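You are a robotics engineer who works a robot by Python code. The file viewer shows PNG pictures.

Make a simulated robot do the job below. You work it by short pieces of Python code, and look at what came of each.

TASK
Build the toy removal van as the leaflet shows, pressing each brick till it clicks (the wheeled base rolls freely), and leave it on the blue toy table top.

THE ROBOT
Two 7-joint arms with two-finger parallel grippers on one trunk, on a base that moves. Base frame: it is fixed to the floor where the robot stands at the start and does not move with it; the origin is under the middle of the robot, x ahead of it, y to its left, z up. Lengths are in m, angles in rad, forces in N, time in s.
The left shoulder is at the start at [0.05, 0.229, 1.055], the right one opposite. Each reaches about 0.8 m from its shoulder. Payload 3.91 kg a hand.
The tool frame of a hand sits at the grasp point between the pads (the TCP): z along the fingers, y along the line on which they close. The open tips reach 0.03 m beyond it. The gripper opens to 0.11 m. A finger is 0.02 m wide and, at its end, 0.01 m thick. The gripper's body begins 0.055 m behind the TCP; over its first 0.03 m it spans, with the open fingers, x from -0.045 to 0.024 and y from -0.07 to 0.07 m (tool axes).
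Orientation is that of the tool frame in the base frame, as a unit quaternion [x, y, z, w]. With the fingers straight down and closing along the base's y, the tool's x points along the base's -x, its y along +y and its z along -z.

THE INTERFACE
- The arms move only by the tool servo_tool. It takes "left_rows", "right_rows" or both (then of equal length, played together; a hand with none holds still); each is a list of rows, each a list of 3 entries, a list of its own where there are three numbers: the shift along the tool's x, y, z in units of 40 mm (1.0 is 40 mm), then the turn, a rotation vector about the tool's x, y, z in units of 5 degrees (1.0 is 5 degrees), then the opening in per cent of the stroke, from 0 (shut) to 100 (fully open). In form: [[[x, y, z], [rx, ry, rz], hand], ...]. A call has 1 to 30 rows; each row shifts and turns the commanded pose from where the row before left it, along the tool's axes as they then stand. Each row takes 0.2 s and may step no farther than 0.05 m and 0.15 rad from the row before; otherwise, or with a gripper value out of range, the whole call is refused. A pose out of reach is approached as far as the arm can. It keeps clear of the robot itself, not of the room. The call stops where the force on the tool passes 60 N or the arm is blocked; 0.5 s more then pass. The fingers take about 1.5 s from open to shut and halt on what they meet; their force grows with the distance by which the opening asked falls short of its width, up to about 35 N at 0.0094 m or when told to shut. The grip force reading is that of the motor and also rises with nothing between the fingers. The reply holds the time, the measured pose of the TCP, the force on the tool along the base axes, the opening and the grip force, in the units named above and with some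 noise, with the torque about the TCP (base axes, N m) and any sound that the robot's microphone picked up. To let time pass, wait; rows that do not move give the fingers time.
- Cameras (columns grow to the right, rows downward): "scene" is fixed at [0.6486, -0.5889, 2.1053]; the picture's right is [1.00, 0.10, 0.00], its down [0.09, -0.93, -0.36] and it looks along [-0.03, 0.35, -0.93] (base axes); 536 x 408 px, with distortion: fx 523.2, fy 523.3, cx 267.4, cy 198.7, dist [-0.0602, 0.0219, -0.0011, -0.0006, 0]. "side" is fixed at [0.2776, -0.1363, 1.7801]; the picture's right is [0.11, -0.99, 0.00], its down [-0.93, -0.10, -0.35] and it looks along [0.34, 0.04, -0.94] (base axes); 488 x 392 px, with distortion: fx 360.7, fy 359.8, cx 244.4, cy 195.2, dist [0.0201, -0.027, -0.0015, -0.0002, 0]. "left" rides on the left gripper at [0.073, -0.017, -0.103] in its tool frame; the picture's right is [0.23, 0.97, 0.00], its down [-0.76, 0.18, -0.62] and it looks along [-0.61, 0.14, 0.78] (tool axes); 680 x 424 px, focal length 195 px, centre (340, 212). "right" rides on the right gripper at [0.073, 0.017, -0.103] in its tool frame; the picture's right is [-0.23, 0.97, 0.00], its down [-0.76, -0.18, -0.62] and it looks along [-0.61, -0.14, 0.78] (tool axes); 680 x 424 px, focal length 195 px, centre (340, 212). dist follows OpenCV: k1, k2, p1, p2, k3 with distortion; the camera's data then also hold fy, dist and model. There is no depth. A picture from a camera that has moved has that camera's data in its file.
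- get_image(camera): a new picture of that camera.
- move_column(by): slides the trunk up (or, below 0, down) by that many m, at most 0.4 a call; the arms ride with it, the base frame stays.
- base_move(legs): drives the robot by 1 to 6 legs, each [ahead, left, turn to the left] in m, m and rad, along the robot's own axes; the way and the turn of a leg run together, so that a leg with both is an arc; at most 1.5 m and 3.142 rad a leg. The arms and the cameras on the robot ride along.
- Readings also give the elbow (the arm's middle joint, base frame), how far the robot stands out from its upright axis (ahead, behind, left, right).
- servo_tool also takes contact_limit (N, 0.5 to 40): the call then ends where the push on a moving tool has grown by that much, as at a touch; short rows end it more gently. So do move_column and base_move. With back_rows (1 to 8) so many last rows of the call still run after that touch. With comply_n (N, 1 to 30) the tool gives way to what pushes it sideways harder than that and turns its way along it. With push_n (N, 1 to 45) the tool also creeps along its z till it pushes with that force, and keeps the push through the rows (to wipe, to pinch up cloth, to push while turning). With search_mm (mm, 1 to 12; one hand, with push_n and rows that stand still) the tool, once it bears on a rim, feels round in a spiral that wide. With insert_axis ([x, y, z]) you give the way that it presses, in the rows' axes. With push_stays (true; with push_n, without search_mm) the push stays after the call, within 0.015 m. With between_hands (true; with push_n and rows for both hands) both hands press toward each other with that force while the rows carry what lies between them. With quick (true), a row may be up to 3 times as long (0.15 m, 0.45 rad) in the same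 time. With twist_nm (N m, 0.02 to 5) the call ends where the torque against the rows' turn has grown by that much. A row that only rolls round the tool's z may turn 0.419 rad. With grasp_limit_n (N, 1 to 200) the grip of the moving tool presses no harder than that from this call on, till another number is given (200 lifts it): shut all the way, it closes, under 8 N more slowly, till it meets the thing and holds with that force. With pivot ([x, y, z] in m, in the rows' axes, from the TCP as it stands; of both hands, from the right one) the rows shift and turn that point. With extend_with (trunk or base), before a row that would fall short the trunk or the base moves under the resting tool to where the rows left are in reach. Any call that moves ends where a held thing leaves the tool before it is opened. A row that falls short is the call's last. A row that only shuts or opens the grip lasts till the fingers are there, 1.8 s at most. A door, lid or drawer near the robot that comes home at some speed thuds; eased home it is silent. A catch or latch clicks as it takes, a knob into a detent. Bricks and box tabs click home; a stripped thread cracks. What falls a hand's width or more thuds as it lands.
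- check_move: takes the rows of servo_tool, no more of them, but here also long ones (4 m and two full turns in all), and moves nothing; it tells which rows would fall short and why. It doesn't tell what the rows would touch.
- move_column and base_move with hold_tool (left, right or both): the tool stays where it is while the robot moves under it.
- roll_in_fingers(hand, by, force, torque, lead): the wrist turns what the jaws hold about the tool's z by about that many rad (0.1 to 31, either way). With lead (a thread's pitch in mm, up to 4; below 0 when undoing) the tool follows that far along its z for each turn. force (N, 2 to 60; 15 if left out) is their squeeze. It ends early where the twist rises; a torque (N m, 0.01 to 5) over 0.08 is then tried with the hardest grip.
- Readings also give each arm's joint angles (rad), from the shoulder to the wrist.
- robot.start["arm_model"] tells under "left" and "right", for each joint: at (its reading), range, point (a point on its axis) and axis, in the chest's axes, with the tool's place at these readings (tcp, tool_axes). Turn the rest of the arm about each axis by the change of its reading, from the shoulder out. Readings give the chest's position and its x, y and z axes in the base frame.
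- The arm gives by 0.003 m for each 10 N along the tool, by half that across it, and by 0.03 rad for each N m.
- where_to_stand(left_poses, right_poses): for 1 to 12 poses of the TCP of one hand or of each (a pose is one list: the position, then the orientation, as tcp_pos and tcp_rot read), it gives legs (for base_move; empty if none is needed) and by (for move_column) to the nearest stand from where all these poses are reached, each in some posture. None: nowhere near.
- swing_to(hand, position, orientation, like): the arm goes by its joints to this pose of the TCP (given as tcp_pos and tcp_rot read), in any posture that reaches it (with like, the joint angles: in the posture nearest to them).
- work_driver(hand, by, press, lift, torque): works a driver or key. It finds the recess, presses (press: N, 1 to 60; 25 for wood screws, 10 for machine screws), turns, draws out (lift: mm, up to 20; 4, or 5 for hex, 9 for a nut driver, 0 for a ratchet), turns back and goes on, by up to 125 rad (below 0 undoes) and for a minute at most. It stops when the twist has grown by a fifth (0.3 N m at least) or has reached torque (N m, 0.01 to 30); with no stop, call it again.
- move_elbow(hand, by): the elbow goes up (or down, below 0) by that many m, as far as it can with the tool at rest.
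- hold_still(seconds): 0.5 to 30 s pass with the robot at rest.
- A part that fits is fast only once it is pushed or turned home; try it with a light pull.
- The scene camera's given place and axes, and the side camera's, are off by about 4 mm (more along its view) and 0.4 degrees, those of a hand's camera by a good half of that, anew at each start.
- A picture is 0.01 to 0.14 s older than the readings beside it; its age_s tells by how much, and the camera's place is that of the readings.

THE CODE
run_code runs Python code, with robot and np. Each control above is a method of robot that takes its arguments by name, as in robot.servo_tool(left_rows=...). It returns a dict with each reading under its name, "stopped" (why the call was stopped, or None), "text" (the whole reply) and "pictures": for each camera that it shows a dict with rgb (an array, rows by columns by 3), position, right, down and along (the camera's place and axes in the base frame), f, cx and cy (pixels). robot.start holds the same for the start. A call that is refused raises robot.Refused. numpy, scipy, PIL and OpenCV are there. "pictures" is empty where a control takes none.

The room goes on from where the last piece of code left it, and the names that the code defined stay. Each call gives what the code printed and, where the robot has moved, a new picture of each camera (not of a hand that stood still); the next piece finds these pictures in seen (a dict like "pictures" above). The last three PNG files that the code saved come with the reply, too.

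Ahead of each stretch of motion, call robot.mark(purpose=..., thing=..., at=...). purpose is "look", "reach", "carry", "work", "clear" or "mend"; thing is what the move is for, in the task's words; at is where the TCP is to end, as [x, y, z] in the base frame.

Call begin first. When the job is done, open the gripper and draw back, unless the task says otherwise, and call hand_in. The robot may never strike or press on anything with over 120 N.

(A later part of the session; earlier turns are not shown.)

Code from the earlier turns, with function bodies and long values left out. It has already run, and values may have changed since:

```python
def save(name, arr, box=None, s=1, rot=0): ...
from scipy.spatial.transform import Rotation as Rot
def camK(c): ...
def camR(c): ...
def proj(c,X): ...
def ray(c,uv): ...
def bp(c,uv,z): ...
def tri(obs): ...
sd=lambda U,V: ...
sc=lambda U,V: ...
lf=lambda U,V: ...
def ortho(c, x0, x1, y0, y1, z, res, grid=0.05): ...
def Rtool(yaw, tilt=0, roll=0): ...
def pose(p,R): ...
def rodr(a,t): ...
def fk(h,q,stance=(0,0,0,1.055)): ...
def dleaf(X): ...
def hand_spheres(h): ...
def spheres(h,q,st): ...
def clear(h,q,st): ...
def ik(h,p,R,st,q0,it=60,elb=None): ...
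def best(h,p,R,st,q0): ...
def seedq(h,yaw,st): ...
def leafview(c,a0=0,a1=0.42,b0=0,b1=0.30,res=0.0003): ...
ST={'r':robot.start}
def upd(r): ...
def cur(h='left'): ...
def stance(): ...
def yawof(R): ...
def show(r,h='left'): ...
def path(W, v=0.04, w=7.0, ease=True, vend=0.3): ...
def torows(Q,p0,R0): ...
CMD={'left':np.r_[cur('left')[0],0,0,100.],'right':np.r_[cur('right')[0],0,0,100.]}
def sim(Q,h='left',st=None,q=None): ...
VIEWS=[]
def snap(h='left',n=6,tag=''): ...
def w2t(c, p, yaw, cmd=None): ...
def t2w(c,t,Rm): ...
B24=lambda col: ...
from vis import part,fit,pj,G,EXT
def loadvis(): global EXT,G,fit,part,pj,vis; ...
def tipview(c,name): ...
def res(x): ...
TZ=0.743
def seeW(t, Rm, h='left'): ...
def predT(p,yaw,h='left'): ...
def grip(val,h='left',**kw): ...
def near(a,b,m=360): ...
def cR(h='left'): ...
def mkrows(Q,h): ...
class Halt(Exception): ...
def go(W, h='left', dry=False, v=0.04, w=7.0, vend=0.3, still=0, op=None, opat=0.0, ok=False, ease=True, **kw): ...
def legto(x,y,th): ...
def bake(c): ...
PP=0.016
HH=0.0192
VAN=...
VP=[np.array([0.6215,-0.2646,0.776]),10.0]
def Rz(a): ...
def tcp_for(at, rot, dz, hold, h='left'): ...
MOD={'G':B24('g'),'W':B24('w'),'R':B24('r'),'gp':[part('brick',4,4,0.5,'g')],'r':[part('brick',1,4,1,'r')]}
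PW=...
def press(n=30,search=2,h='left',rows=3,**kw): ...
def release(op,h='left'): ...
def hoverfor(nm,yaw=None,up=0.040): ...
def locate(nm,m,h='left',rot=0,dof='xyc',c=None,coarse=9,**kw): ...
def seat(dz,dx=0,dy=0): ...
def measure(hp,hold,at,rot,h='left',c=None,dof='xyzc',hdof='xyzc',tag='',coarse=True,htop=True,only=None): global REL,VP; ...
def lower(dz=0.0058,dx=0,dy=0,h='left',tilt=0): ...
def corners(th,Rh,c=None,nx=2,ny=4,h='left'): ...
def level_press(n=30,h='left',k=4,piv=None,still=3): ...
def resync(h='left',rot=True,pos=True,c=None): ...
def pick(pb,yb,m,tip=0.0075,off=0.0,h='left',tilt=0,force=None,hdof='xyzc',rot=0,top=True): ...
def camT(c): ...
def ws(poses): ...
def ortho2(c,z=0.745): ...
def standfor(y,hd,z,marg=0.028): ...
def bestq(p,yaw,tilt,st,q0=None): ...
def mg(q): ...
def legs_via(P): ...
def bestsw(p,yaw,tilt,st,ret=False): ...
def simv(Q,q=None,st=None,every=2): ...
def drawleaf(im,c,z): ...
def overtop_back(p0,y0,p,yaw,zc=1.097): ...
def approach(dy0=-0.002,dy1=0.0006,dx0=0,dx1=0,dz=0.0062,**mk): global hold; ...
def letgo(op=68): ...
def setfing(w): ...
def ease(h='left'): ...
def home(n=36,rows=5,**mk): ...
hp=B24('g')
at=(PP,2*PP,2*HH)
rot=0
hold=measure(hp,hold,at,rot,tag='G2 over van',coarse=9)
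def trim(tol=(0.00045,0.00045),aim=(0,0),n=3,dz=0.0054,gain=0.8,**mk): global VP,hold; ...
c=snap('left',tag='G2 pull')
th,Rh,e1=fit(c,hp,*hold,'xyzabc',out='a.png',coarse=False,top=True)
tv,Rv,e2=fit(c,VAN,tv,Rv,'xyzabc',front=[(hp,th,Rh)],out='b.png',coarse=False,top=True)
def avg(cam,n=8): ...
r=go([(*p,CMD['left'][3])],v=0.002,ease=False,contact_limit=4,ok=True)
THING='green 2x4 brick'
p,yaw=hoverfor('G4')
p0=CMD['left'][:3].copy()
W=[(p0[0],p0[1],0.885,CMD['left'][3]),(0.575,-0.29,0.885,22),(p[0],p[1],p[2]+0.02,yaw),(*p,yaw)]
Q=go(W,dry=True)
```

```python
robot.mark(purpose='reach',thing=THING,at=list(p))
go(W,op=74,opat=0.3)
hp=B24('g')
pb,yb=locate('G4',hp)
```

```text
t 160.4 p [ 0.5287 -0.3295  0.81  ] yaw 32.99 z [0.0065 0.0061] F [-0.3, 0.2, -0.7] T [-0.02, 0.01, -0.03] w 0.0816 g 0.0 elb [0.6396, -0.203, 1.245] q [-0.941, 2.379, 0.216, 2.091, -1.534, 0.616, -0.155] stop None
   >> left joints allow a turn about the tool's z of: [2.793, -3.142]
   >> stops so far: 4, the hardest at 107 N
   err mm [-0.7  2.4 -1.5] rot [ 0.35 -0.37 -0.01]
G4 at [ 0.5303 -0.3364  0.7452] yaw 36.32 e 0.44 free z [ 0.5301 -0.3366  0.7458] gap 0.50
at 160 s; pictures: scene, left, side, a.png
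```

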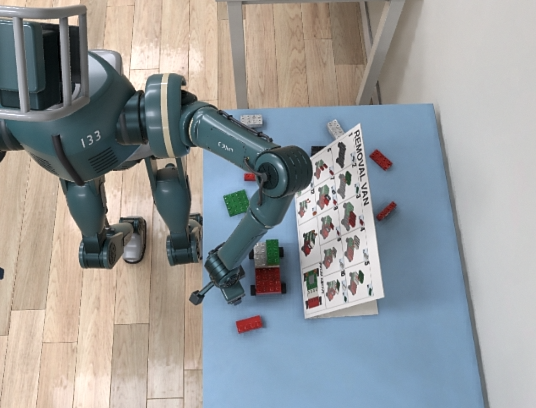

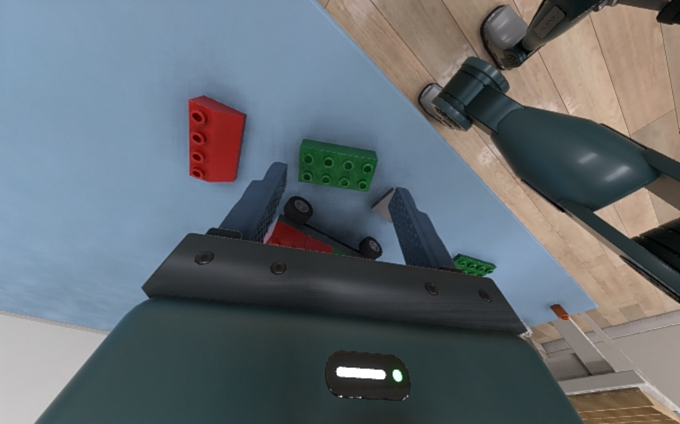

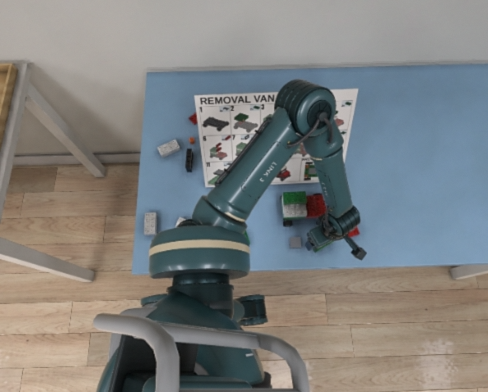

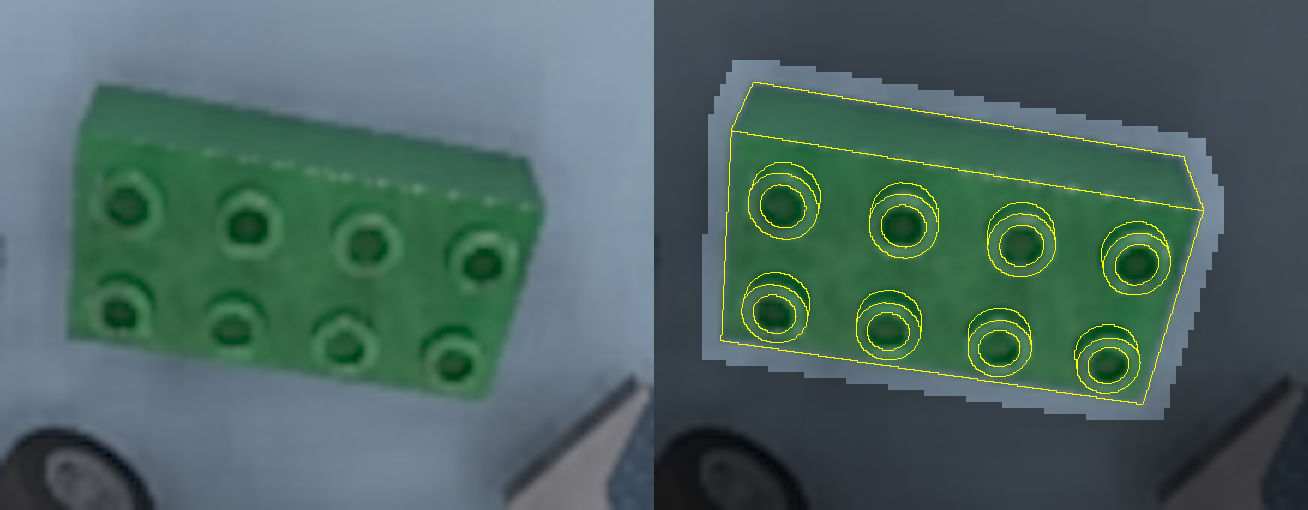

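```python
hold=pick(pb,yb,hp,tip=0.0065)
at=(-PP,2*PP,2*HH); rot=0
p,yaw=seat(0.014,-0.007,0); p0=CMD['left'][:3].copy()
W=[(p0[0],p0[1],p0[2]+0.035,CMD['left'][3]),(0.545,-0.30,p[2]+0.004,26),(p[0]-0.012,p[1]-0.006,p[2]+0.006,yaw+2),(*p,yaw)]
robot.mark(purpose='carry',thing=THING,at=list(p))
go(W)
hold=measure(hp,hold,at,rot,tag=THING+' hover',coarse=9)
```

```text
t 162.2 p [ 0.5325 -0.337   0.7793] yaw 36.36 z [ 0.0063 -0.    ] F [0.9, 0.4, -0.2] T [-0.02, 0.02, 0.0] w 0.0816 g 0.0 elb [0.6373, -0.2204, 1.226] q [-1.059, 2.407, 0.237, 2.018, -1.587, 0.557, -0.061] stop None
   >> left joints allow a turn about the tool's z of: [2.793, -2.967]
   >> stops so far: 4, the hardest at 107 N
   err mm [ 2.21 -0.56 -0.9 ] rot [-0.   -0.36  0.04]
t 163.3 p [ 0.5319 -0.3358  0.779 ] yaw 36.36 z [ 0.0063 -0.    ] F [0.7, -1.2, -0.2] T [-0.02, 0.0, 0.01] w 0.0625 g 35.0 elb [0.6373, -0.2204, 1.226] q [-1.058, 2.407, 0.236, 2.021, -1.592, 0.555, -0.056] stop None
   >> left joints allow a turn about the tool's z of: [2.793, -2.967]
   >> stops so far: 4, the hardest at 107 N
held [ 0.62  0.06 35.54] [36.45  0.    0.  ] e 0.55
t 165.2 p [ 0.5906 -0.2437  0.8648] yaw 9.40 z [ 0.0002 -0.002 ] F [-0.9, 0.5, 0.1] T [-0.01, 0.02, 0.02] w 0.0625 g 34.3 elb [0.6752, -0.0578, 1.2736] q [-0.26, 2.126, -0.361, 2.3, -1.534, 0.742, -0.876] stop None
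   >> left joints allow a turn about the tool's z of: [2.094, -4.014]
   >> stops so far: 4, the hardest at 107 N
   err mm [-2.19  1.16  0.87] rot [-0.11 -0.01  0.17]
van [ 0.6236 -0.2739  0.7741] [8.96 0.   0.  ] moved [ 3.52 -1.13 -1.91] e 0.55
held [ 4.400e-01 -1.000e-02  3.562e+01] e 0.53  off its seat (van axes, mm) [-10.33   1.43  15.82] angles [0.38 0.   0.  ]
at 165 s; pictures: scene, left, side, a.png, b.png
```

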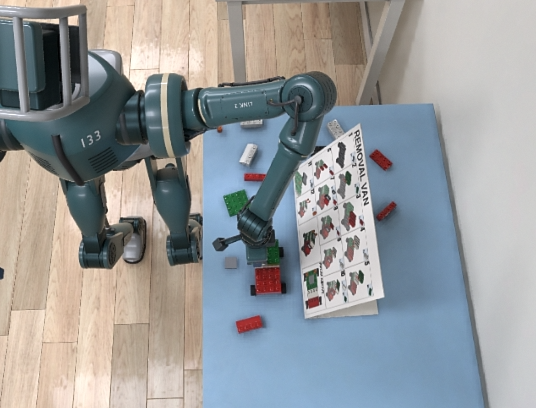

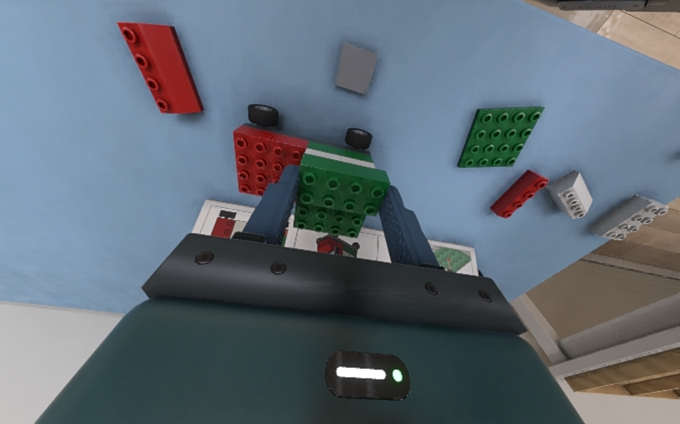

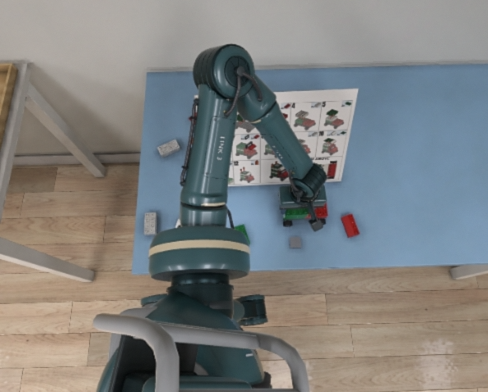

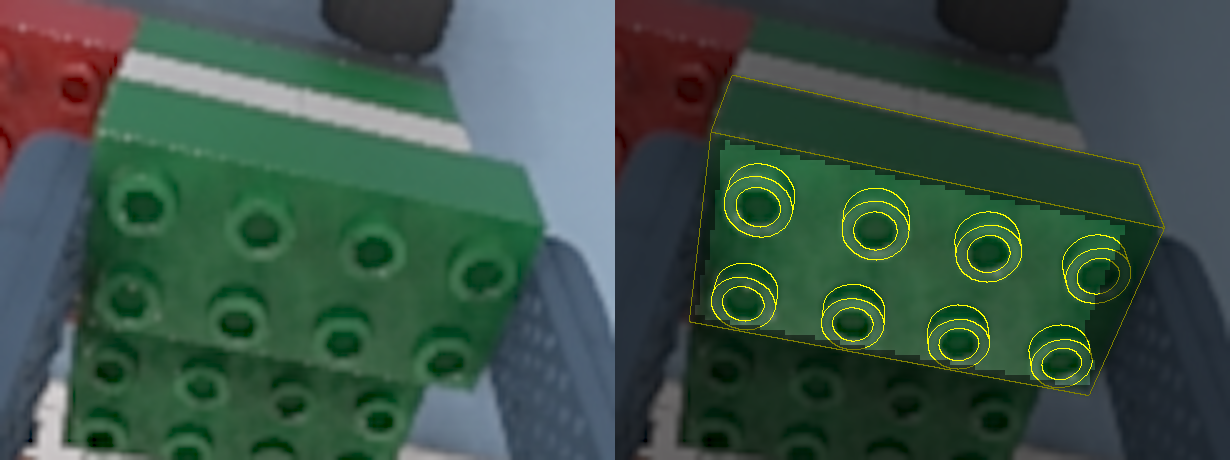

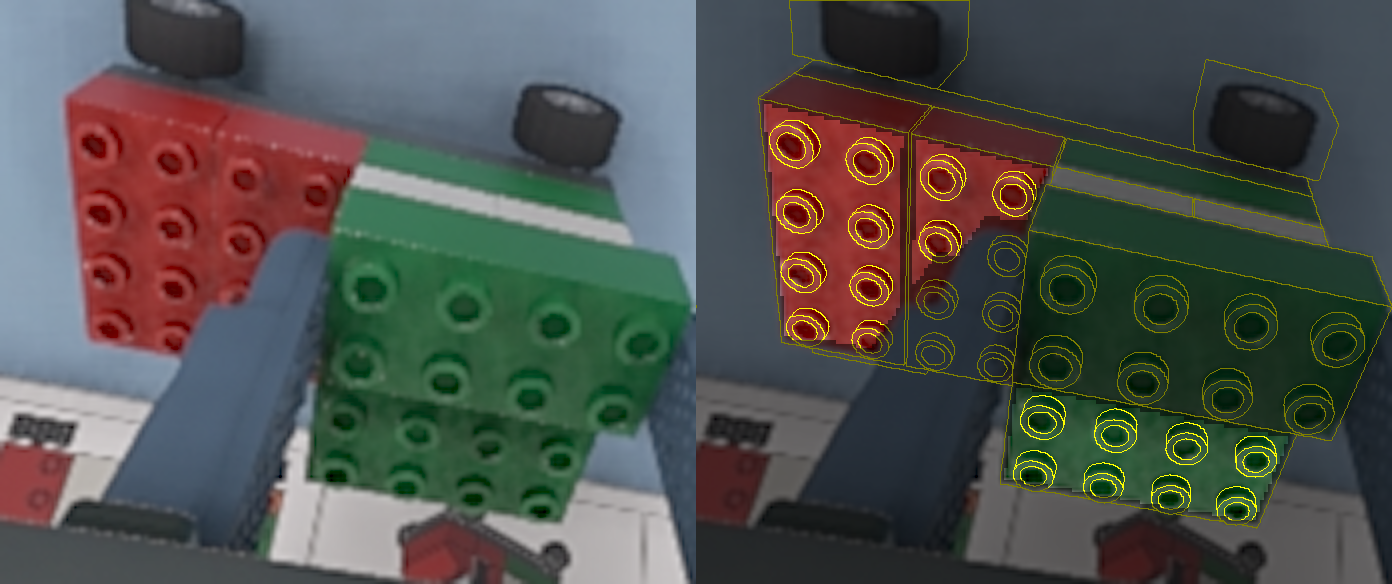

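```python
approach(0,0,-0.002,0.0003,dz=0.0058)
if trim(tol=(.00045,.00045),n=3): ok=home(38,6)
```

```text
t 166.5 p [ 0.6024 -0.2447  0.8548] yaw 8.83 z [ 0.0002 -0.002 ] F [-1.0, 0.3, 0.2] T [0.0, 0.03, -0.03] w 0.0625 g 34.1 elb [0.682, -0.0579, 1.2672] q [-0.278, 2.1, -0.382, 2.26, -1.548, 0.73, -0.92] stop None
   >> left joints allow a turn about the tool's z of: [2.094, -4.189]
   >> stops so far: 4, the hardest at 107 N
   err mm [-1.11 -0.08  0.89] rot [-0.11 -0.01 -0.02]
van [ 0.6234 -0.2734  0.7751] [8.79 0.   0.  ] moved [-0.2   0.47  1.06] e 0.51
held [ 4.300e-01 -1.000e-02  3.562e+01] e 0.53  off its seat (van axes, mm) [ 0.35 -0.55  4.74] angles [0.14 0.   0.  ]
t 167.2 p [ 0.6036 -0.2435  0.8537] yaw 8.83 z [ 0.0021 -0.0018] F [-1.2, -1.0, 0.6] T [-0.03, 0.06, -0.01] w 0.0625 g 34.9 elb [0.682, -0.0579, 1.2672] q [-0.272, 2.101, -0.389, 2.26, -1.546, 0.728, -0.923] stop None
   >> left joints allow a turn about the tool's z of: [2.094, -4.189]
   >> stops so far: 4, the hardest at 107 N
   err mm [ 0.43  0.73 -0.67] rot [-0.11 -0.12 -0.02]
van [ 0.623  -0.273   0.7759] [8.77 0.   0.  ] moved [-0.41  0.35  0.74] e 0.53
held [ 4.300e-01 -2.000e-02  3.562e+01] e 0.53  off its seat (van axes, mm) [ 0.41 -0.53  4.47] angles [0.15 0.   0.  ]
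t 167.7 p [ 0.6019 -0.2426  0.8554] yaw 8.95 z [0.002  0.0002] F [-0.3, 0.4, -0.1] T [0.01, -0.04, -0.02] w 0.0625 g 34.6 elb [0.6799, -0.0582, 1.27] q [-0.269, 2.105, -0.391, 2.267, -1.55, 0.728, -0.918] stop None
   >> left joints allow a turn about the tool's z of: [2.094, -4.189]
   >> stops so far: 4, the hardest at 107 N
   err mm [-0.89  1.27  0.38] rot [ 0.01 -0.11  0.09]
van [ 0.6227 -0.2728  0.7752] [8.85 0.   0.  ] moved [-0.23  0.29 -0.72] e 0.51
held [ 4.600e-01 -2.000e-02  3.558e+01] e 0.52  off its seat (van axes, mm) [ 0.29 -0.41  5.88] angles [0.07 0.   0.  ]
t 169.1 p [ 0.6021 -0.2465  0.8491] yaw 8.83 z [ 0.0086 -0.0074] F [1.9, 1.1, 37.6] T [0.16, 0.06, 0.06] w 0.0625 g 34.8 elb [0.684, -0.0601, 1.2592] q [-0.311, 2.08, -0.358, 2.248, -1.583, 0.733, -0.897] stop None
   >> left joints allow a turn about the tool's z of: [2.094, -3.84]
   >> heard: click
   >> stops so far: 4, the hardest at 107 N
   moved mm [ 0.2 -3.9 -6.3] [1.07, -0.18, 23.87]
van [ 0.6235 -0.2766  0.7739] [8.48 0.   0.  ] moved [ 0.79 -3.83 -1.29] e 0.56
held [ 0.43 -0.05 35.52] e 0.52  off its seat (van axes, mm) [-0.48 -0.52  0.93] angles [0.38 0.   0.  ]
CLICK
at 169 s; pictures: scene, left, side, a.png, b.png
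```

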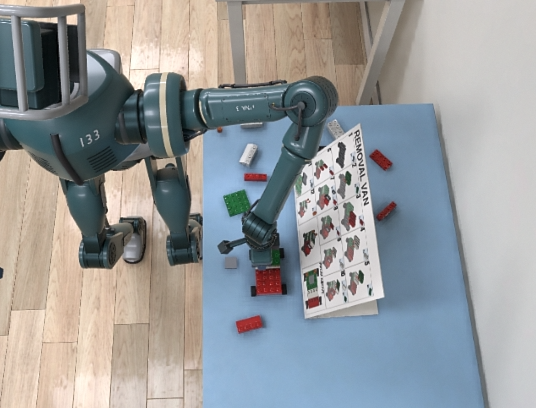

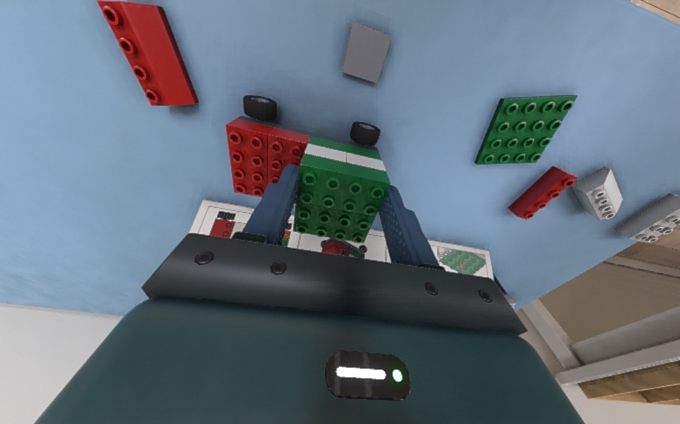

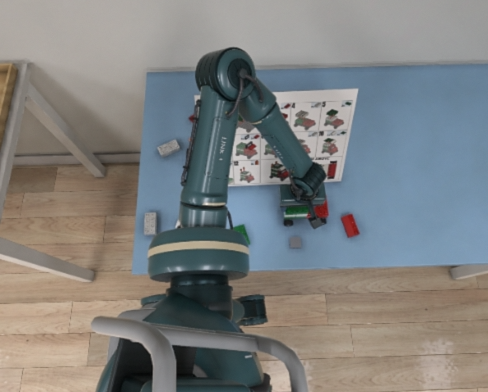

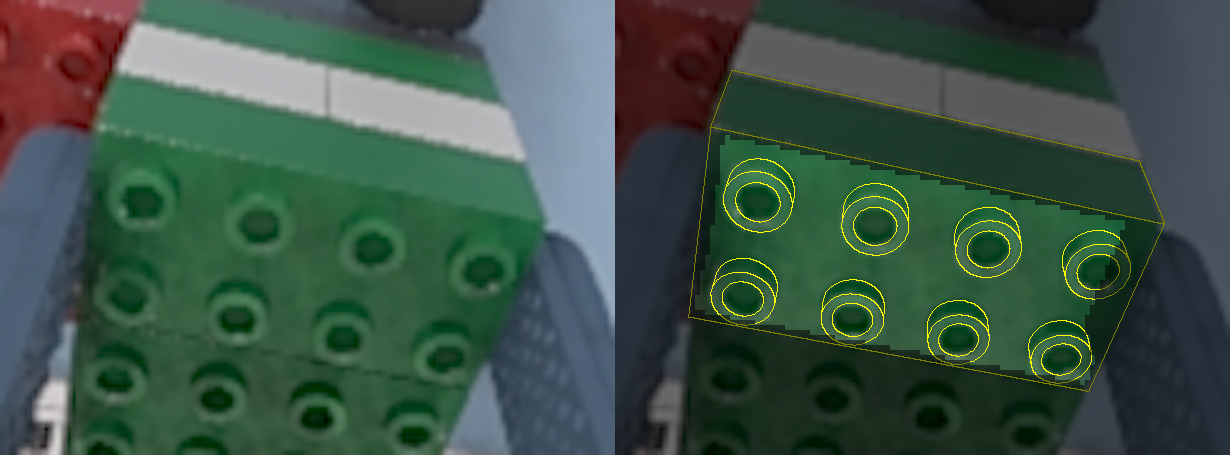

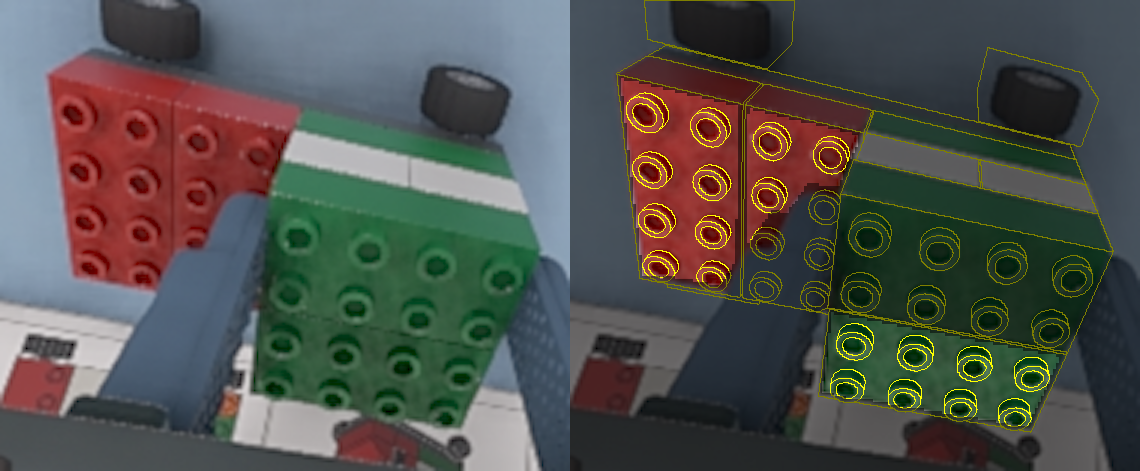

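```python
letgo(68)
THING='red 1x4 brick'
p,yaw=hoverfor('r1'); p0=CMD['left'][:3].copy()
W=[(p0[0],p0[1],0.89,CMD['left'][3]),(0.585,-0.13,0.89,50),(p[0],p[1]-0.01,p[2]+0.03,yaw-5),(*p,yaw)]
Q=go(W+[(p[0],p[1],0.778,yaw)],dry=True); simv(Q)
```

```text
t 169.9 p [ 0.6007 -0.2436  0.8493] yaw 8.60 z [ 0.0066 -0.0075] F [-0.8, -0.9, 2.2] T [-0.12, -0.14, 0.0] w 0.0625 g 34.3 elb [0.6824, -0.0568, 1.2606] q [-0.29, 2.089, -0.379, 2.264, -1.587, 0.728, -0.89] stop None
   >> left joints allow a turn about the tool's z of: [2.094, -3.84]
   >> stops so far: 4, the hardest at 107 N
   moved mm [-1.4  2.9  0.2] [-1.06, -0.21, 12.28]
t 170.5 p [ 0.6021 -0.2427  0.8483] yaw 8.72 z [0.0058 0.0025] F [-0.9, -0.4, 0.4] T [0.0, -0.03, -0.03] w 0.0743 g 0.0 elb [0.6828, -0.0571, 1.2617] q [-0.3, 2.086, -0.372, 2.26, -1.583, 0.735, -0.894] stop None
   >> left joints allow a turn about the tool's z of: [2.094, -3.84]
   >> stops so far: 4, the hardest at 107 N
16 rows; model (np.float64(0.012), 13, np.float64(0.1089), array([ 0.87,  2.18, -2.22,  2.49, -2.62,  0.62,  0.69]))
left hand would fall short: row 7, 8, 9, 10, 11 (row 7: joint 4 at its end (1 is at the shoulder); short by 0.017 m and 0.105 rad; another posture of the arm reaches the last pose; with extend_with the robot looks for a place from which the rows are in reach)
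0 [ 0.602 -0.243  0.848  8.853] q [-0.29  2.09 -0.38  2.26 -1.57  0.73 -0.9 ] elb [ 0.683 -0.058  1.262] cl 0.120 e 0.0000
2 [ 0.601 -0.236  0.89  11.259] q [-0.1   2.19 -0.47  2.32 -1.41  0.76 -0.98] elb [ 0.664 -0.037  1.296] cl 0.139 e 0.0000
4 [ 0.596 -0.199  0.89  25.025] q [-0.01  2.28 -0.65  2.42 -1.45  0.65 -0.74] elb [ 0.647 -0.022  1.318] cl 0.129 e 0.0000
6 [ 0.59  -0.161  0.89  38.791] q [ 0.04  2.36 -0.82  2.49 -1.52  0.53 -0.51] elb [ 0.629 -0.011  1.338] cl 0.114 e 0.0104
8 [ 0.584 -0.123  0.89  52.556] q [ 0.09  2.45 -1.01  2.49 -1.62  0.43 -0.29] elb [6.090e-01 1.000e-03 1.355e+00] cl 0.077 e 0.0544
10 [ 0.573 -0.081  0.882 66.322] q [ 0.16  2.5  -1.25  2.49 -1.86  0.36  0.01] elb [0.597 0.021 1.362] cl 0.040 e 0.0950
12 [ 5.6400e-01 -4.1000e-02  8.6200e-01  8.0087e+01] q [ 0.37  2.46 -1.6   2.49 -2.16  0.43  0.29] elb [0.599 0.073 1.339] cl 0.015 e 0.1089
14 [ 5.6100e-01 -9.0000e-03  8.2400e-01  9.3576e+01] q [ 0.66  2.34 -1.99  2.49 -2.43  0.54  0.55] elb [0.615 0.125 1.282] cl 0.018 e 0.0685
16 [ 5.61e-01 -7.00e-03  7.78e-01  9.46e+01] q [ 0.87  2.18 -2.22  2.49 -2.62  0.62  0.69] elb [0.644 0.13  1.222] cl 0.043 e 0.0118
at 171 s; pictures: scene, left, side
```

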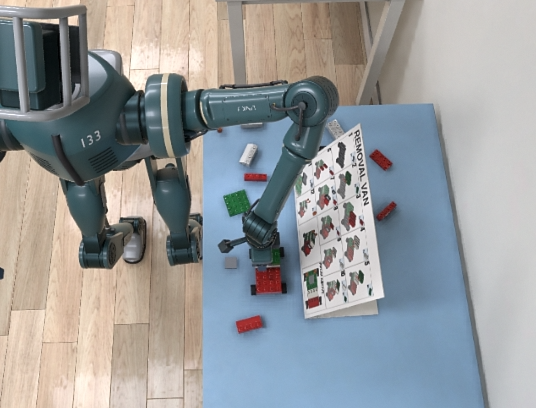

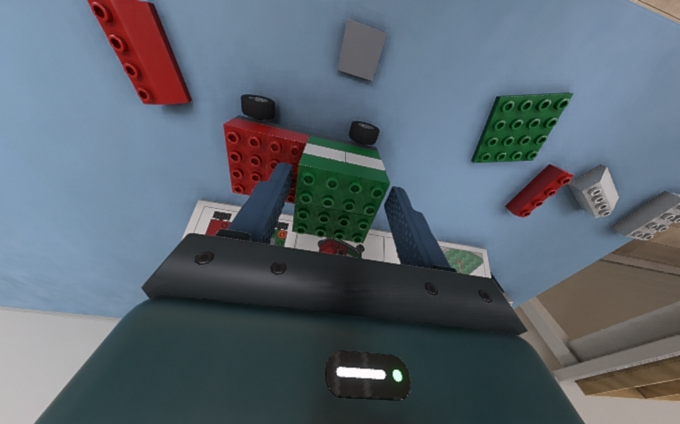

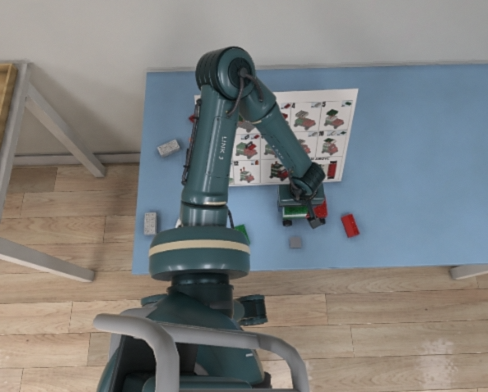

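```python
print(stance())
```

```text
(0.1696, -0.0265, np.float64(-1.4180101537343865), 1.1266)
at 171 s; pictures: none, as the robot has not moved
```

```python
p,yaw=hoverfor('r1'); p0=CMD['left'][:3].copy()
pv=VP[0]+Rz(VP[1]).apply([0,-0.011,HH])+[0,0,0.035]
for dz in (0.08,0.12,0.15):
    st=list(stance()); st[3]+=dz
    print('--- dz',dz)
    W=[(p0[0],p0[1],p0[2]+dz,CMD['left'][3]),(0.585,-0.12,0.5*(p0[2]+dz+p[2])+0.01,55),(*p,yaw),(p[0],p[1],0.778,yaw),(p[0],p[1],0.80,yaw),(0.59,-0.14,0.875,97),(0.615,-0.27,0.885,99),(*pv,99)]
    Q=path([list(w)+[0,0] for w in W],0.04,7)
    simv(Q,st=st,every=3)
```

```text
--- dz 0.08
0 [ 0.602 -0.243  0.928  8.853] q [-0.29  2.09 -0.38  2.26 -1.57  0.73 -0.9 ] elb [ 0.683 -0.058  1.342] cl 0.159 e 0.0000
3 [ 0.597 -0.2    0.915 25.233] q [-0.22  2.12 -0.59  2.36 -1.74  0.62 -0.52] elb [ 0.679 -0.048  1.351] cl 0.141 e 0.0000
6 [ 0.589 -0.146  0.892 45.608] q [-0.11  2.08 -0.89  2.44 -2.08  0.56  0.  ] elb [ 0.683 -0.026  1.341] cl 0.117 e 0.0000
9 [ 0.579 -0.089  0.868 65.982] q [ 0.07  2.01 -1.28  2.49 -2.46  0.55  0.53] elb [0.688 0.005 1.322] cl 0.097 e 0.0000
12 [ 5.6600e-01 -3.1000e-02  8.4500e-01  8.6358e+01] q [ 0.34  1.96 -1.77  2.48 -2.84  0.55  1.02] elb [0.688 0.04  1.3  ] cl 0.083 e 0.0000
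15 [ 5.6100e-01 -8.0000e-03  8.0600e-01  9.4614e+01] q [ 1.05  1.99 -2.46  2.38 -2.8   0.63  0.89] elb [0.672 0.108 1.25 ] cl 0.064 e 0.0000
18 [ 0.582 -0.101  0.866 96.318] q [ 0.9   1.98 -1.87  2.46 -2.22  0.83  0.66] elb [0.679 0.09  1.268] cl 0.089 e 0.0000
21 [ 0.603 -0.214  0.882 98.261] q [ 1.02  1.71 -1.61  2.26 -1.91  1.08  0.62] elb [0.706 0.027 1.219] cl 0.094 e 0.0000
24 [ 0.623 -0.286  0.844 99.   ] q [ 1.03  1.47 -1.59  1.97 -1.86  1.09  0.58] elb [ 0.713 -0.038  1.179] cl 0.068 e 0.0000
25 [ 0.625 -0.287  0.828 99.   ] q [ 1.01  1.44 -1.6   1.93 -1.88  1.05  0.58] elb [ 0.712 -0.045  1.173] cl 0.058 e 0.0000
--- dz 0.12
0 [ 0.602 -0.243  0.968  8.853] q [-0.29  2.09 -0.38  2.26 -1.57  0.73 -0.9 ] elb [ 0.683 -0.058  1.382] cl 0.179 e 0.0000
3 [ 0.597 -0.2    0.948 25.299] q [-0.24  2.09 -0.58  2.35 -1.77  0.62 -0.5 ] elb [ 0.682 -0.05   1.384] cl 0.157 e 0.0000
6 [ 0.589 -0.145  0.916 45.739] q [-0.14  2.01 -0.88  2.41 -2.14  0.58  0.05] elb [ 0.691 -0.027  1.363] cl 0.129 e 0.0000
9 [ 0.579 -0.089  0.884 66.18 ] q [ 0.01  1.92 -1.25  2.43 -2.55  0.57  0.6 ] elb [ 6.990e-01 -1.000e-03  1.335e+00] cl 0.104 e 0.0000
12 [ 5.6600e-01 -3.0000e-02  8.5200e-01  8.6621e+01] q [ 0.59  1.86 -2.01  2.39 -2.84  0.59  0.99] elb [0.695 0.051 1.301] cl 0.086 e 0.0015
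15 [ 5.6100e-01 -7.0000e-03  8.0500e-01  9.4609e+01] q [ 1.12  1.78 -2.55  2.25 -2.84  0.59  1.2 ] elb [0.697 0.06  1.255] cl 0.065 e 0.0308
18 [ 0.581 -0.1    0.866 96.303] q [ 0.99  1.86 -2.05  2.37 -2.36  0.78  0.76] elb [0.692 0.069 1.278] cl 0.089 e 0.0000
21 [ 0.603 -0.213  0.882 98.253] q [ 1.11  1.64 -1.82  2.19 -2.    0.99  0.67] elb [0.71  0.01  1.243] cl 0.094 e 0.0000
24 [ 0.623 -0.286  0.844 99.   ] q [ 1.12  1.39 -1.8   1.88 -1.9   0.97  0.61] elb [ 0.712 -0.059  1.21 ] cl 0.068 e 0.0000
25 [ 0.625 -0.287  0.828 99.   ] q [ 1.1   1.36 -1.82  1.84 -1.91  0.92  0.61] elb [ 0.71  -0.067  1.204] cl 0.058 e 0.0000
--- dz 0.15
0 [ 0.602 -0.243  0.998  8.853] q [-0.29  2.09 -0.38  2.26 -1.57  0.73 -0.9 ] elb [ 0.683 -0.058  1.412] cl 0.194 e 0.0000
3 [ 0.597 -0.2    0.973 25.35 ] q [-0.26  2.08 -0.58  2.34 -1.8   0.62 -0.49] elb [ 0.685 -0.051  1.409] cl 0.169 e 0.0000
6 [ 0.589 -0.145  0.934 45.842] q [-0.17  1.97 -0.87  2.39 -2.19  0.59  0.07] elb [ 0.697 -0.027  1.379] cl 0.137 e 0.0000
9 [ 0.579 -0.088  0.895 66.335] q [-0.05  1.85 -1.22  2.38 -2.6   0.58  0.64] elb [ 0.704 -0.005  1.345] cl 0.110 e 0.0000
12 [ 5.6600e-01 -2.9000e-02  8.5600e-01  8.6827e+01] q [ 0.8   1.79 -2.23  2.31 -2.84  0.61  1.01] elb [0.699 0.05  1.304] cl 0.089 e 0.0082
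15 [ 5.6100e-01 -7.0000e-03  8.0400e-01  9.4606e+01] q [ 0.36  1.57 -1.96  2.17 -2.84  0.61  1.54] elb [0.71  0.006 1.255] cl 0.081 e 0.0802
18 [ 0.581 -0.099  0.866 96.292] q [ 0.96  1.75 -2.11  2.29 -2.46  0.72  0.88] elb [0.702 0.044 1.291] cl 0.089 e 0.0000
21 [ 0.603 -0.213  0.882 98.246] q [ 1.09  1.57 -1.89  2.12 -2.06  0.92  0.71] elb [ 0.712 -0.007  1.262] cl 0.094 e 0.0000
24 [ 0.623 -0.286  0.844 99.   ] q [ 1.1   1.33 -1.86  1.81 -1.92  0.88  0.62] elb [ 0.709 -0.074  1.23 ] cl 0.068 e 0.0000
25 [ 0.625 -0.287  0.828 99.   ] q [ 1.07  1.3  -1.87  1.76 -1.92  0.84  0.62] elb [ 0.707 -0.083  1.222] cl 0.058 e 0.0000
at 171 s; pictures: none, as the robot has not moved
```

```python
T=[('r2',(0.9336,-0.0709,TZ+0.009),137.3,0),('r2b',(0.9336,-0.0709,TZ+0.009),-42.7,0),('rp',(0.916,0.0876,TZ+0.002),48.8,0),('rp2',(0.916,0.0876,TZ+0.002),138.8,0),('win',(0.745,0.088,TZ+0.02),-83,0),('win2',(0.745,0.088,TZ+0.02),97,0),('W2',(0.7825,0.162,TZ+0.006),34,0),('o2',(0.817,0.097,TZ+0.006),0,0),('rs',(0.59,-0.415,TZ+0.006),-70,0)]
for dz in (-0.03,0,0.04,0.08,0.12):
    st=list(stance()); st[3]+=dz; o=[]
    for nm,p_,y_,t_ in T:
        b=bestsw(p_,y_,t_,st); o.append('%s %s'%(nm,'--' if b is None else '%.3f'%b[0]))
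    print(dz,' | '.join(o))
```

```text
-0.03 r2 0.009 | r2b -- | rp 0.036 | rp2 0.035 | win -- | win2 -0.013 | W2 0.042 | o2 0.006 | rs 0.090
0 r2 0.011 | r2b -- | rp 0.032 | rp2 0.032 | win -- | win2 -0.013 | W2 0.042 | o2 0.006 | rs 0.090
0.04 r2 0.013 | r2b -- | rp 0.026 | rp2 0.026 | win -- | win2 -0.013 | W2 0.042 | o2 0.006 | rs 0.090
0.08 r2 0.012 | r2b -- | rp 0.019 | rp2 0.019 | win -- | win2 -0.013 | W2 0.042 | o2 0.006 | rs 0.090
0.12 r2 0.007 | r2b -- | rp 0.009 | rp2 0.009 | win -- | win2 -0.013 | W2 0.042 | o2 0.006 | rs 0.090
at 171 s; pictures: none, as the robot has not moved
```

```python
robot.mark(purpose='clear',thing='green 2x4 brick',at=list(CMD['left'][:3]+[0,0,0.08]))
r=upd(robot.move_column(by=0.08)); show(r); resync()
p,yaw=hoverfor('r1'); p0=CMD['left'][:3].copy()
W=[(0.590,-0.13,0.885,52),(p[0]+0.002,p[1]-0.008,p[2]+0.015,yaw-3),(*p,yaw)]
Q=go(W+[(p[0],p[1],0.778,yaw)],dry=True); _=simv(Q)
```

```text
t 172.1 p [ 0.6012 -0.2429  0.9282] yaw 8.72 z [0.0058 0.0025] F [1.5, 0.3, -0.3] T [0.0, 0.01, -0.03] w 0.0743 g 0.1 elb [0.6834, -0.0566, 1.3428] q [-0.302, 2.082, -0.368, 2.257, -1.585, 0.737, -0.895] stop None
   >> stops so far: 4, the hardest at 107 N
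15 rows; model (np.float64(0.053), 15, np.float64(0.0194), array([ 1.14,  1.86, -2.55,  2.29, -2.84,  0.61,  1.07]))
left hand would fall short: row 15 (row 15: joint 3, 5 at its end (1 is at the shoulder); short by 0.005 m and 0.0 rad; another posture of the arm reaches the last pose; with extend_with the robot looks for a place from which the rows are in reach)
0 [ 0.601 -0.243  0.928  8.719] q [-0.3   2.08 -0.37  2.26 -1.58  0.74 -0.9 ] elb [ 0.684 -0.058  1.341] cl 0.160 e 0.0000
2 [ 0.6   -0.219  0.92  18.239] q [-0.25  2.1  -0.49  2.31 -1.66  0.67 -0.69] elb [ 0.682 -0.052  1.347] cl 0.148 e 0.0000
4 [ 0.597 -0.184  0.907 31.873] q [-0.2   2.1  -0.67  2.38 -1.83  0.59 -0.36] elb [ 0.681 -0.042  1.349] cl 0.131 e 0.0000
6 [ 0.592 -0.148  0.893 45.506] q [-0.12  2.07 -0.87  2.43 -2.05  0.56 -0.01] elb [ 0.684 -0.026  1.342] cl 0.115 e 0.0000
8 [ 0.587 -0.11   0.877 59.14 ] q [-0.    2.03 -1.12  2.46 -2.3   0.55  0.33] elb [ 0.687 -0.006  1.331] cl 0.100 e 0.0000
10 [ 5.7700e-01 -6.9000e-02  8.6200e-01  7.2773e+01] q [ 0.14  2.   -1.42  2.48 -2.58  0.54  0.69] elb [0.689 0.016 1.318] cl 0.090 e 0.0000
12 [ 5.6600e-01 -2.9000e-02  8.3900e-01  8.6406e+01] q [ 0.39  1.94 -1.82  2.46 -2.84  0.56  1.01] elb [0.69  0.044 1.293] cl 0.079 e 0.0000
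14 [ 5.61e-01 -7.00e-03  7.95e-01  9.46e+01] q [ 1.1   1.94 -2.52  2.34 -2.84  0.62  0.95] elb [0.679 0.1   1.24 ] cl 0.059 e 0.0000
15 [ 5.61e-01 -7.00e-03  7.78e-01  9.46e+01] q [ 1.14  1.86 -2.55  2.29 -2.84  0.61  1.07] elb [0.689 0.082 1.226] cl 0.053 e 0.0194
at 172 s; pictures: scene, right, left, side
```

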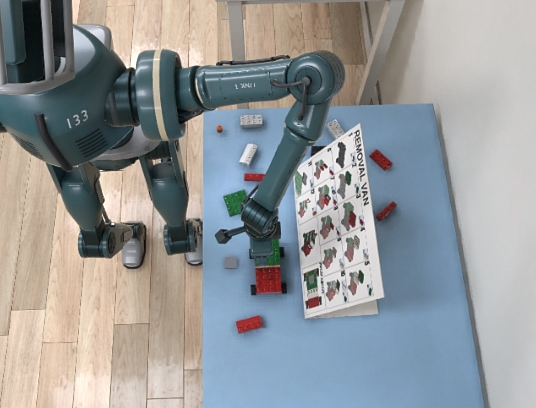

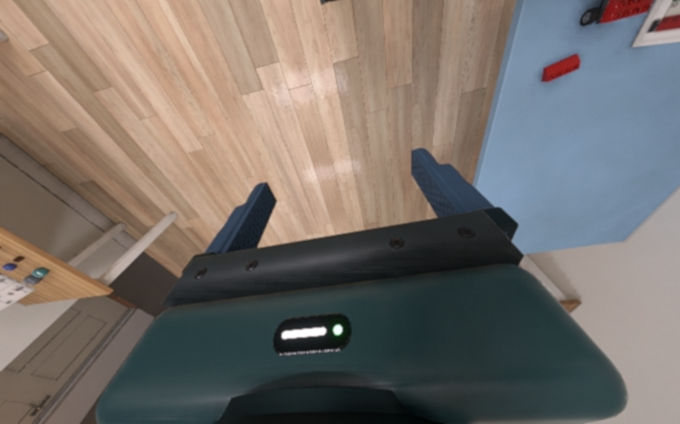

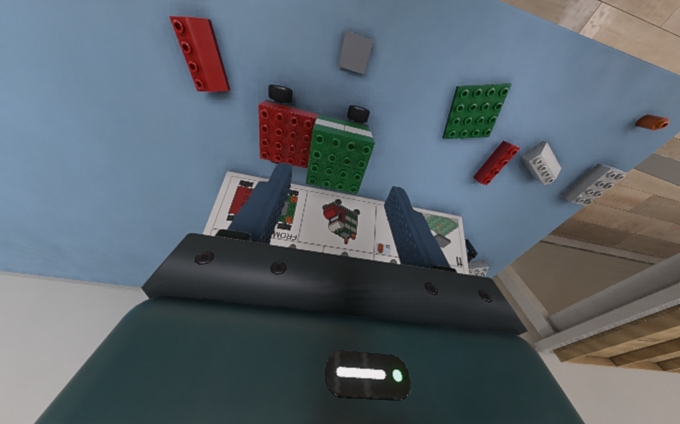

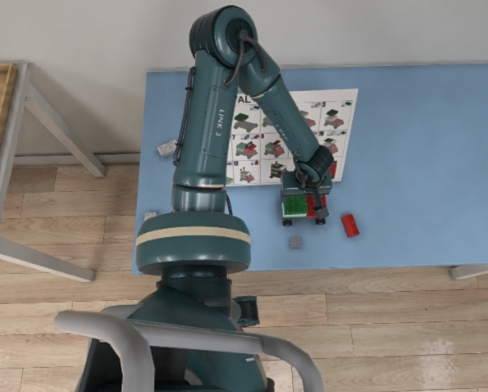

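```python
print([j['range'] for j in robot.start['arm_model']['left']['joints']] if 'joints' in robot.start['arm_model']['left'] else robot.start['arm_model']['left'].keys())
st=stance()
for z in (0.8115,0.778):
    q=np.array([1.2,2.05,-2.3,2.3,-2.5,0.7,0.5])
    for e_ in (1.30,1.27,1.25,1.22,1.19,1.16,1.12):
        q2,e=ik('left',np.array([p[0],p[1]-0.003,z]),Rtool(yaw),st,q,elb=e_,it=30); q2,e=ik('left',np.array([p[0],p[1]-0.003,z]),Rtool(yaw),st,q2,it=15)
        print(z,e_,np.round(q2,2),np.round(fk('left',q2,st)[2][3],3),'%.4f cl %.3f'%(e,clear('left',q2,st)))
```

```text
dict_keys(['at', 'range', 'point', 'axis', 'slides', 'tcp', 'tool_axes'])
0.8115 1.3 [ 0.7   1.88 -2.19  2.39 -2.84  0.59  1.15] [0.691 0.066 1.262] 0.0244 cl 0.071
0.8115 1.27 [ 0.83  1.92 -2.28  2.39 -2.84  0.6   1.06] [0.686 0.08  1.26 ] 0.0107 cl 0.069
0.8115 1.25 [ 1.12  2.04 -2.48  2.39 -2.72  0.66  0.78] [0.664 0.125 1.25 ] 0.0000 cl 0.067
0.8115 1.22 [ 1.38  2.25 -2.55  2.39 -2.56  0.78  0.44] [0.622 0.181 1.227] 0.0211 cl 0.061
0.8115 1.19 [ 1.57  2.47 -2.55  2.39 -2.46  0.95  0.15] [0.566 0.224 1.191] 0.0294 cl 0.055
0.8115 1.16 [ 1.63  2.55 -2.55  2.39 -2.45  1.    0.07] [0.547 0.234 1.177] 0.0273 cl 0.056
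0.8115 1.12 [ 1.63  2.55 -2.55  2.39 -2.45  1.    0.07] [0.547 0.234 1.177] 0.0274 cl 0.056
0.778 1.3 [ 0.72  1.74 -2.25  2.3  -2.84  0.6   1.32] [0.703 0.04  1.228] 0.0495 cl 0.063
0.778 1.27 [ 0.82  1.76 -2.34  2.3  -2.84  0.6   1.28] [0.701 0.048 1.228] 0.0438 cl 0.062
0.778 1.25 [ 0.98  1.79 -2.47  2.29 -2.84  0.61  1.19] [0.697 0.061 1.227] 0.0329 cl 0.061
0.778 1.22 [ 1.14  1.85 -2.55  2.29 -2.84  0.61  1.06] [0.69  0.081 1.225] 0.0180 cl 0.053
0.778 1.19 [ 1.45  2.15 -2.55  2.31 -2.66  0.73  0.58] [0.642 0.159 1.211] 0.0858 cl 0.032
0.778 1.16 [ 1.73  2.55 -2.55  2.31 -2.51  0.99  0.05] [0.548 0.23  1.153] 0.0771 cl 0.021
0.778 1.12 [ 1.73  2.55 -2.55  2.31 -2.51  0.99  0.05] [0.548 0.23  1.152] 0.0772 cl 0.021
at 172 s; pictures: none, as the robot has not moved
```

```python
W=[(0.590,-0.13,0.895,52),(p[0]+0.002,p[1]-0.011,p[2]+0.035,yaw-3),(p[0],p[1]-0.003,p[2]+0.025,yaw)]
Q=go(W,dry=True)
robot.mark(purpose='reach',thing=THING,at=[p[0],p[1]-0.003,p[2]])
go(W,op=74,opat=0.3)
z0=cur()[0][2]
r=upd(robot.move_column(by=-0.025)); show(r); CMD['left'][2]-=0.025
hp=MOD['r']; pb,yb=locate('r1',hp)
```

```text
14 rows; model (np.float64(0.079), 14, np.float64(0.0106), array([ 0.69,  1.99, -2.14,  2.46, -2.84,  0.58,  1.02]))
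every row is in reach
t 175.4 p [ 0.5608 -0.0094  0.8347] yaw 94.78 z [0. 0.] F [0.0, -1.1, 0.2] T [0.01, 0.02, 0.03] w 0.0816 g 0.0 elb [0.6794, 0.0765, 1.2847] q [0.654, 1.979, -2.115, 2.454, -2.876, 0.576, 1.07] stop None
   >> left joints allow a turn about the tool's z of: [4.014, -2.793]
   >> stops so far: 4, the hardest at 107 N
   err mm [ 0.    0.37 -1.8 ] rot [-0.   -0.    0.18]
t 176.4 p [ 0.5605 -0.0097  0.8099] yaw 94.78 z [0. 0.] F [-0.1, 0.1, 0.4] T [-0.01, 0.01, 0.01] w 0.0816 g 0.0 elb [0.6777, 0.0762, 1.2611] q [0.667, 1.983, -2.124, 2.456, -2.866, 0.578, 1.054] stop None
   >> stops so far: 4, the hardest at 107 N
r1 at [ 0.5614 -0.0072  0.7446] yaw 94.36 e 0.51 free z [ 0.5614 -0.0075  0.7451] gap 0.39
at 176 s; pictures: scene, right, left, side, a.png
```

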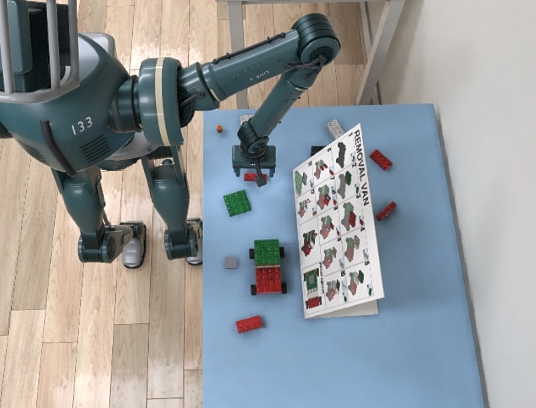

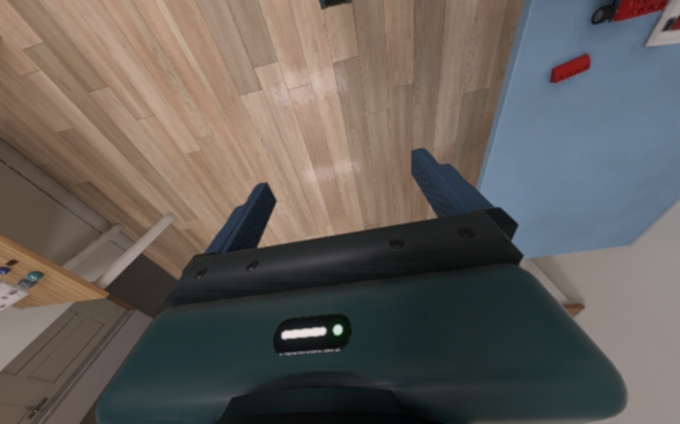

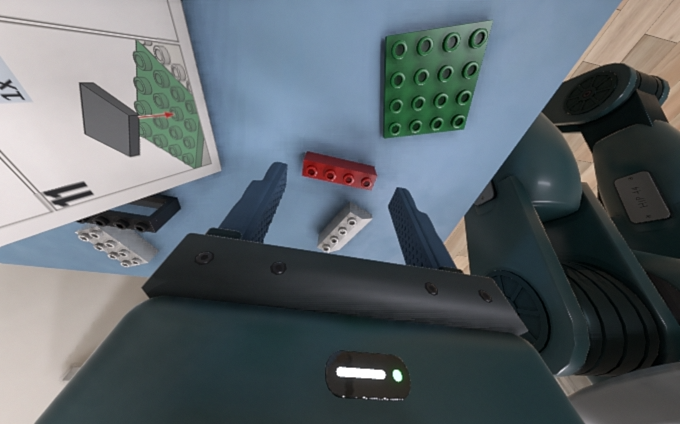

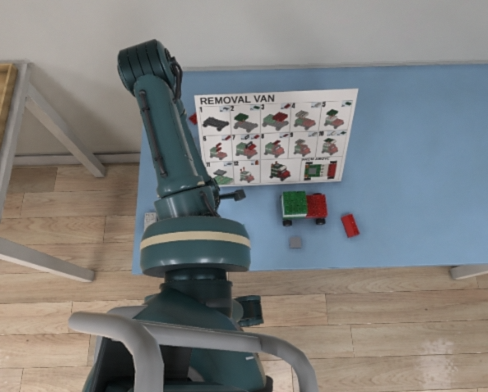

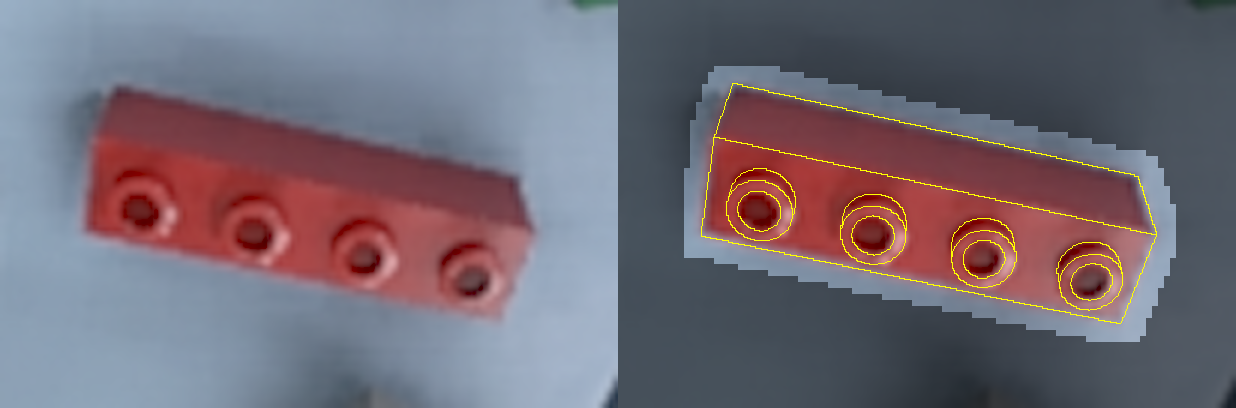

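```python
tg=pb+[0,0,0.0065+0.0285]+Rtool(yb).apply([0.0035,0,0])
Q=go([(*tg,yb)],dry=True,v=0.005,ease=False)
t=robot.check_move(left_rows=mkrows(Q,'left'))['text']
if 'every row' in t:
    hold=pick(pb,yb,hp,tip=0.0065,off=0.0035)
    at=(0,-0.5*PP,HH); rot=90
    p,yaw=seat(0.016,0,-0.010); p0=CMD['left'][:3].copy()
    W=[(p0[0],p0[1]-0.004,p0[2]+0.025,CMD['left'][3]),(0.60,-0.11,0.85,97),(0.615,-0.20,0.895,98),(p[0]-0.001,p[1]+0.008,0.895,yaw),(p[0],p[1],p[2]+0.02,yaw),(*p,yaw)]
    Q=go(W,dry=True); _=simv(Q); print(p,yaw)
```

```text
7 rows; model (np.float64(0.054), 7, np.float64(0.0), array([ 0.96,  1.93, -2.39,  2.37, -2.84,  0.61,  0.98]))
every row is in reach
t 178.3 p [ 0.561  -0.0111  0.7779] yaw 94.62 z [0.0014 0.0015] F [0.1, -0.8, 0.1] T [-0.01, -0.03, -0.01] w 0.0816 g 0.0 elb [0.6861, 0.0842, 1.2226] q [0.923, 1.911, -2.361, 2.367, -2.868, 0.609, 1.031] stop None
   >> left joints allow a turn about the tool's z of: [4.014, -2.269]
   >> stops so far: 4, the hardest at 107 N
   err mm [-0.66 -0.37 -1.7 ] rot [ 0.08 -0.08  0.26]
t 179.3 p [ 0.561  -0.0112  0.7779] yaw 94.62 z [0.0014 0.0015] F [0.3, 0.0, 0.3] T [-0.02, 0.01, -0.02] w 0.0624 g 35.3 elb [0.6861, 0.0842, 1.2226] q [0.923, 1.909, -2.361, 2.367, -2.868, 0.609, 1.031] stop None
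   >> left joints allow a turn about the tool's z of: [4.014, -2.269]
   >> stops so far: 4, the hardest at 107 N
held [-4.4   0.3  33.83] [94.05  0.    0.  ] e 0.56
12 rows; model (np.float64(0.054), 0, np.float64(0.0), array([ 0.83,  1.46, -1.29,  1.96, -1.82,  1.18,  0.54]))
every row is in reach
0 [ 5.6200e-01 -1.1000e-02  7.8000e-01  9.4357e+01] q [ 0.95  1.93 -2.37  2.37 -2.84  0.61  0.99] elb [0.681 0.09  1.226] cl 0.054 e 0.0000
2 [ 5.680e-01 -3.200e-02  8.210e-01  9.479e+01] q [ 0.8   2.04 -2.1   2.47 -2.6   0.64  0.81] elb [0.669 0.099 1.263] cl 0.069 e 0.0000
4 [ 5.9600e-01 -9.6000e-02  8.4400e-01  9.6725e+01] q [ 0.74  2.01 -1.73  2.43 -2.17  0.74  0.63] elb [0.677 0.081 1.263] cl 0.065 e 0.0000
6 [ 0.609 -0.159  0.881 97.61 ] q [ 0.8   1.95 -1.47  2.39 -1.87  0.95  0.53] elb [0.685 0.07  1.25 ] cl 0.081 e 0.0000
8 [ 0.619 -0.23   0.895 98.291] q [ 0.85  1.75 -1.3   2.23 -1.76  1.15  0.53] elb [0.704 0.03  1.21 ] cl 0.089 e 0.0000
10 [ 0.627 -0.296  0.885 98.784] q [ 0.89  1.53 -1.24  2.03 -1.76  1.27  0.53] elb [ 0.713 -0.023  1.167] cl 0.086 e 0.0000
12 [ 0.627 -0.299  0.843 98.784] q [ 0.83  1.46 -1.29  1.96 -1.82  1.18  0.54] elb [ 0.712 -0.036  1.151] cl 0.066 e 0.0000
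[ 0.62713508 -0.29869112  0.84290709] 98.78413850407242
at 179 s; pictures: scene, left, side, a.png
```

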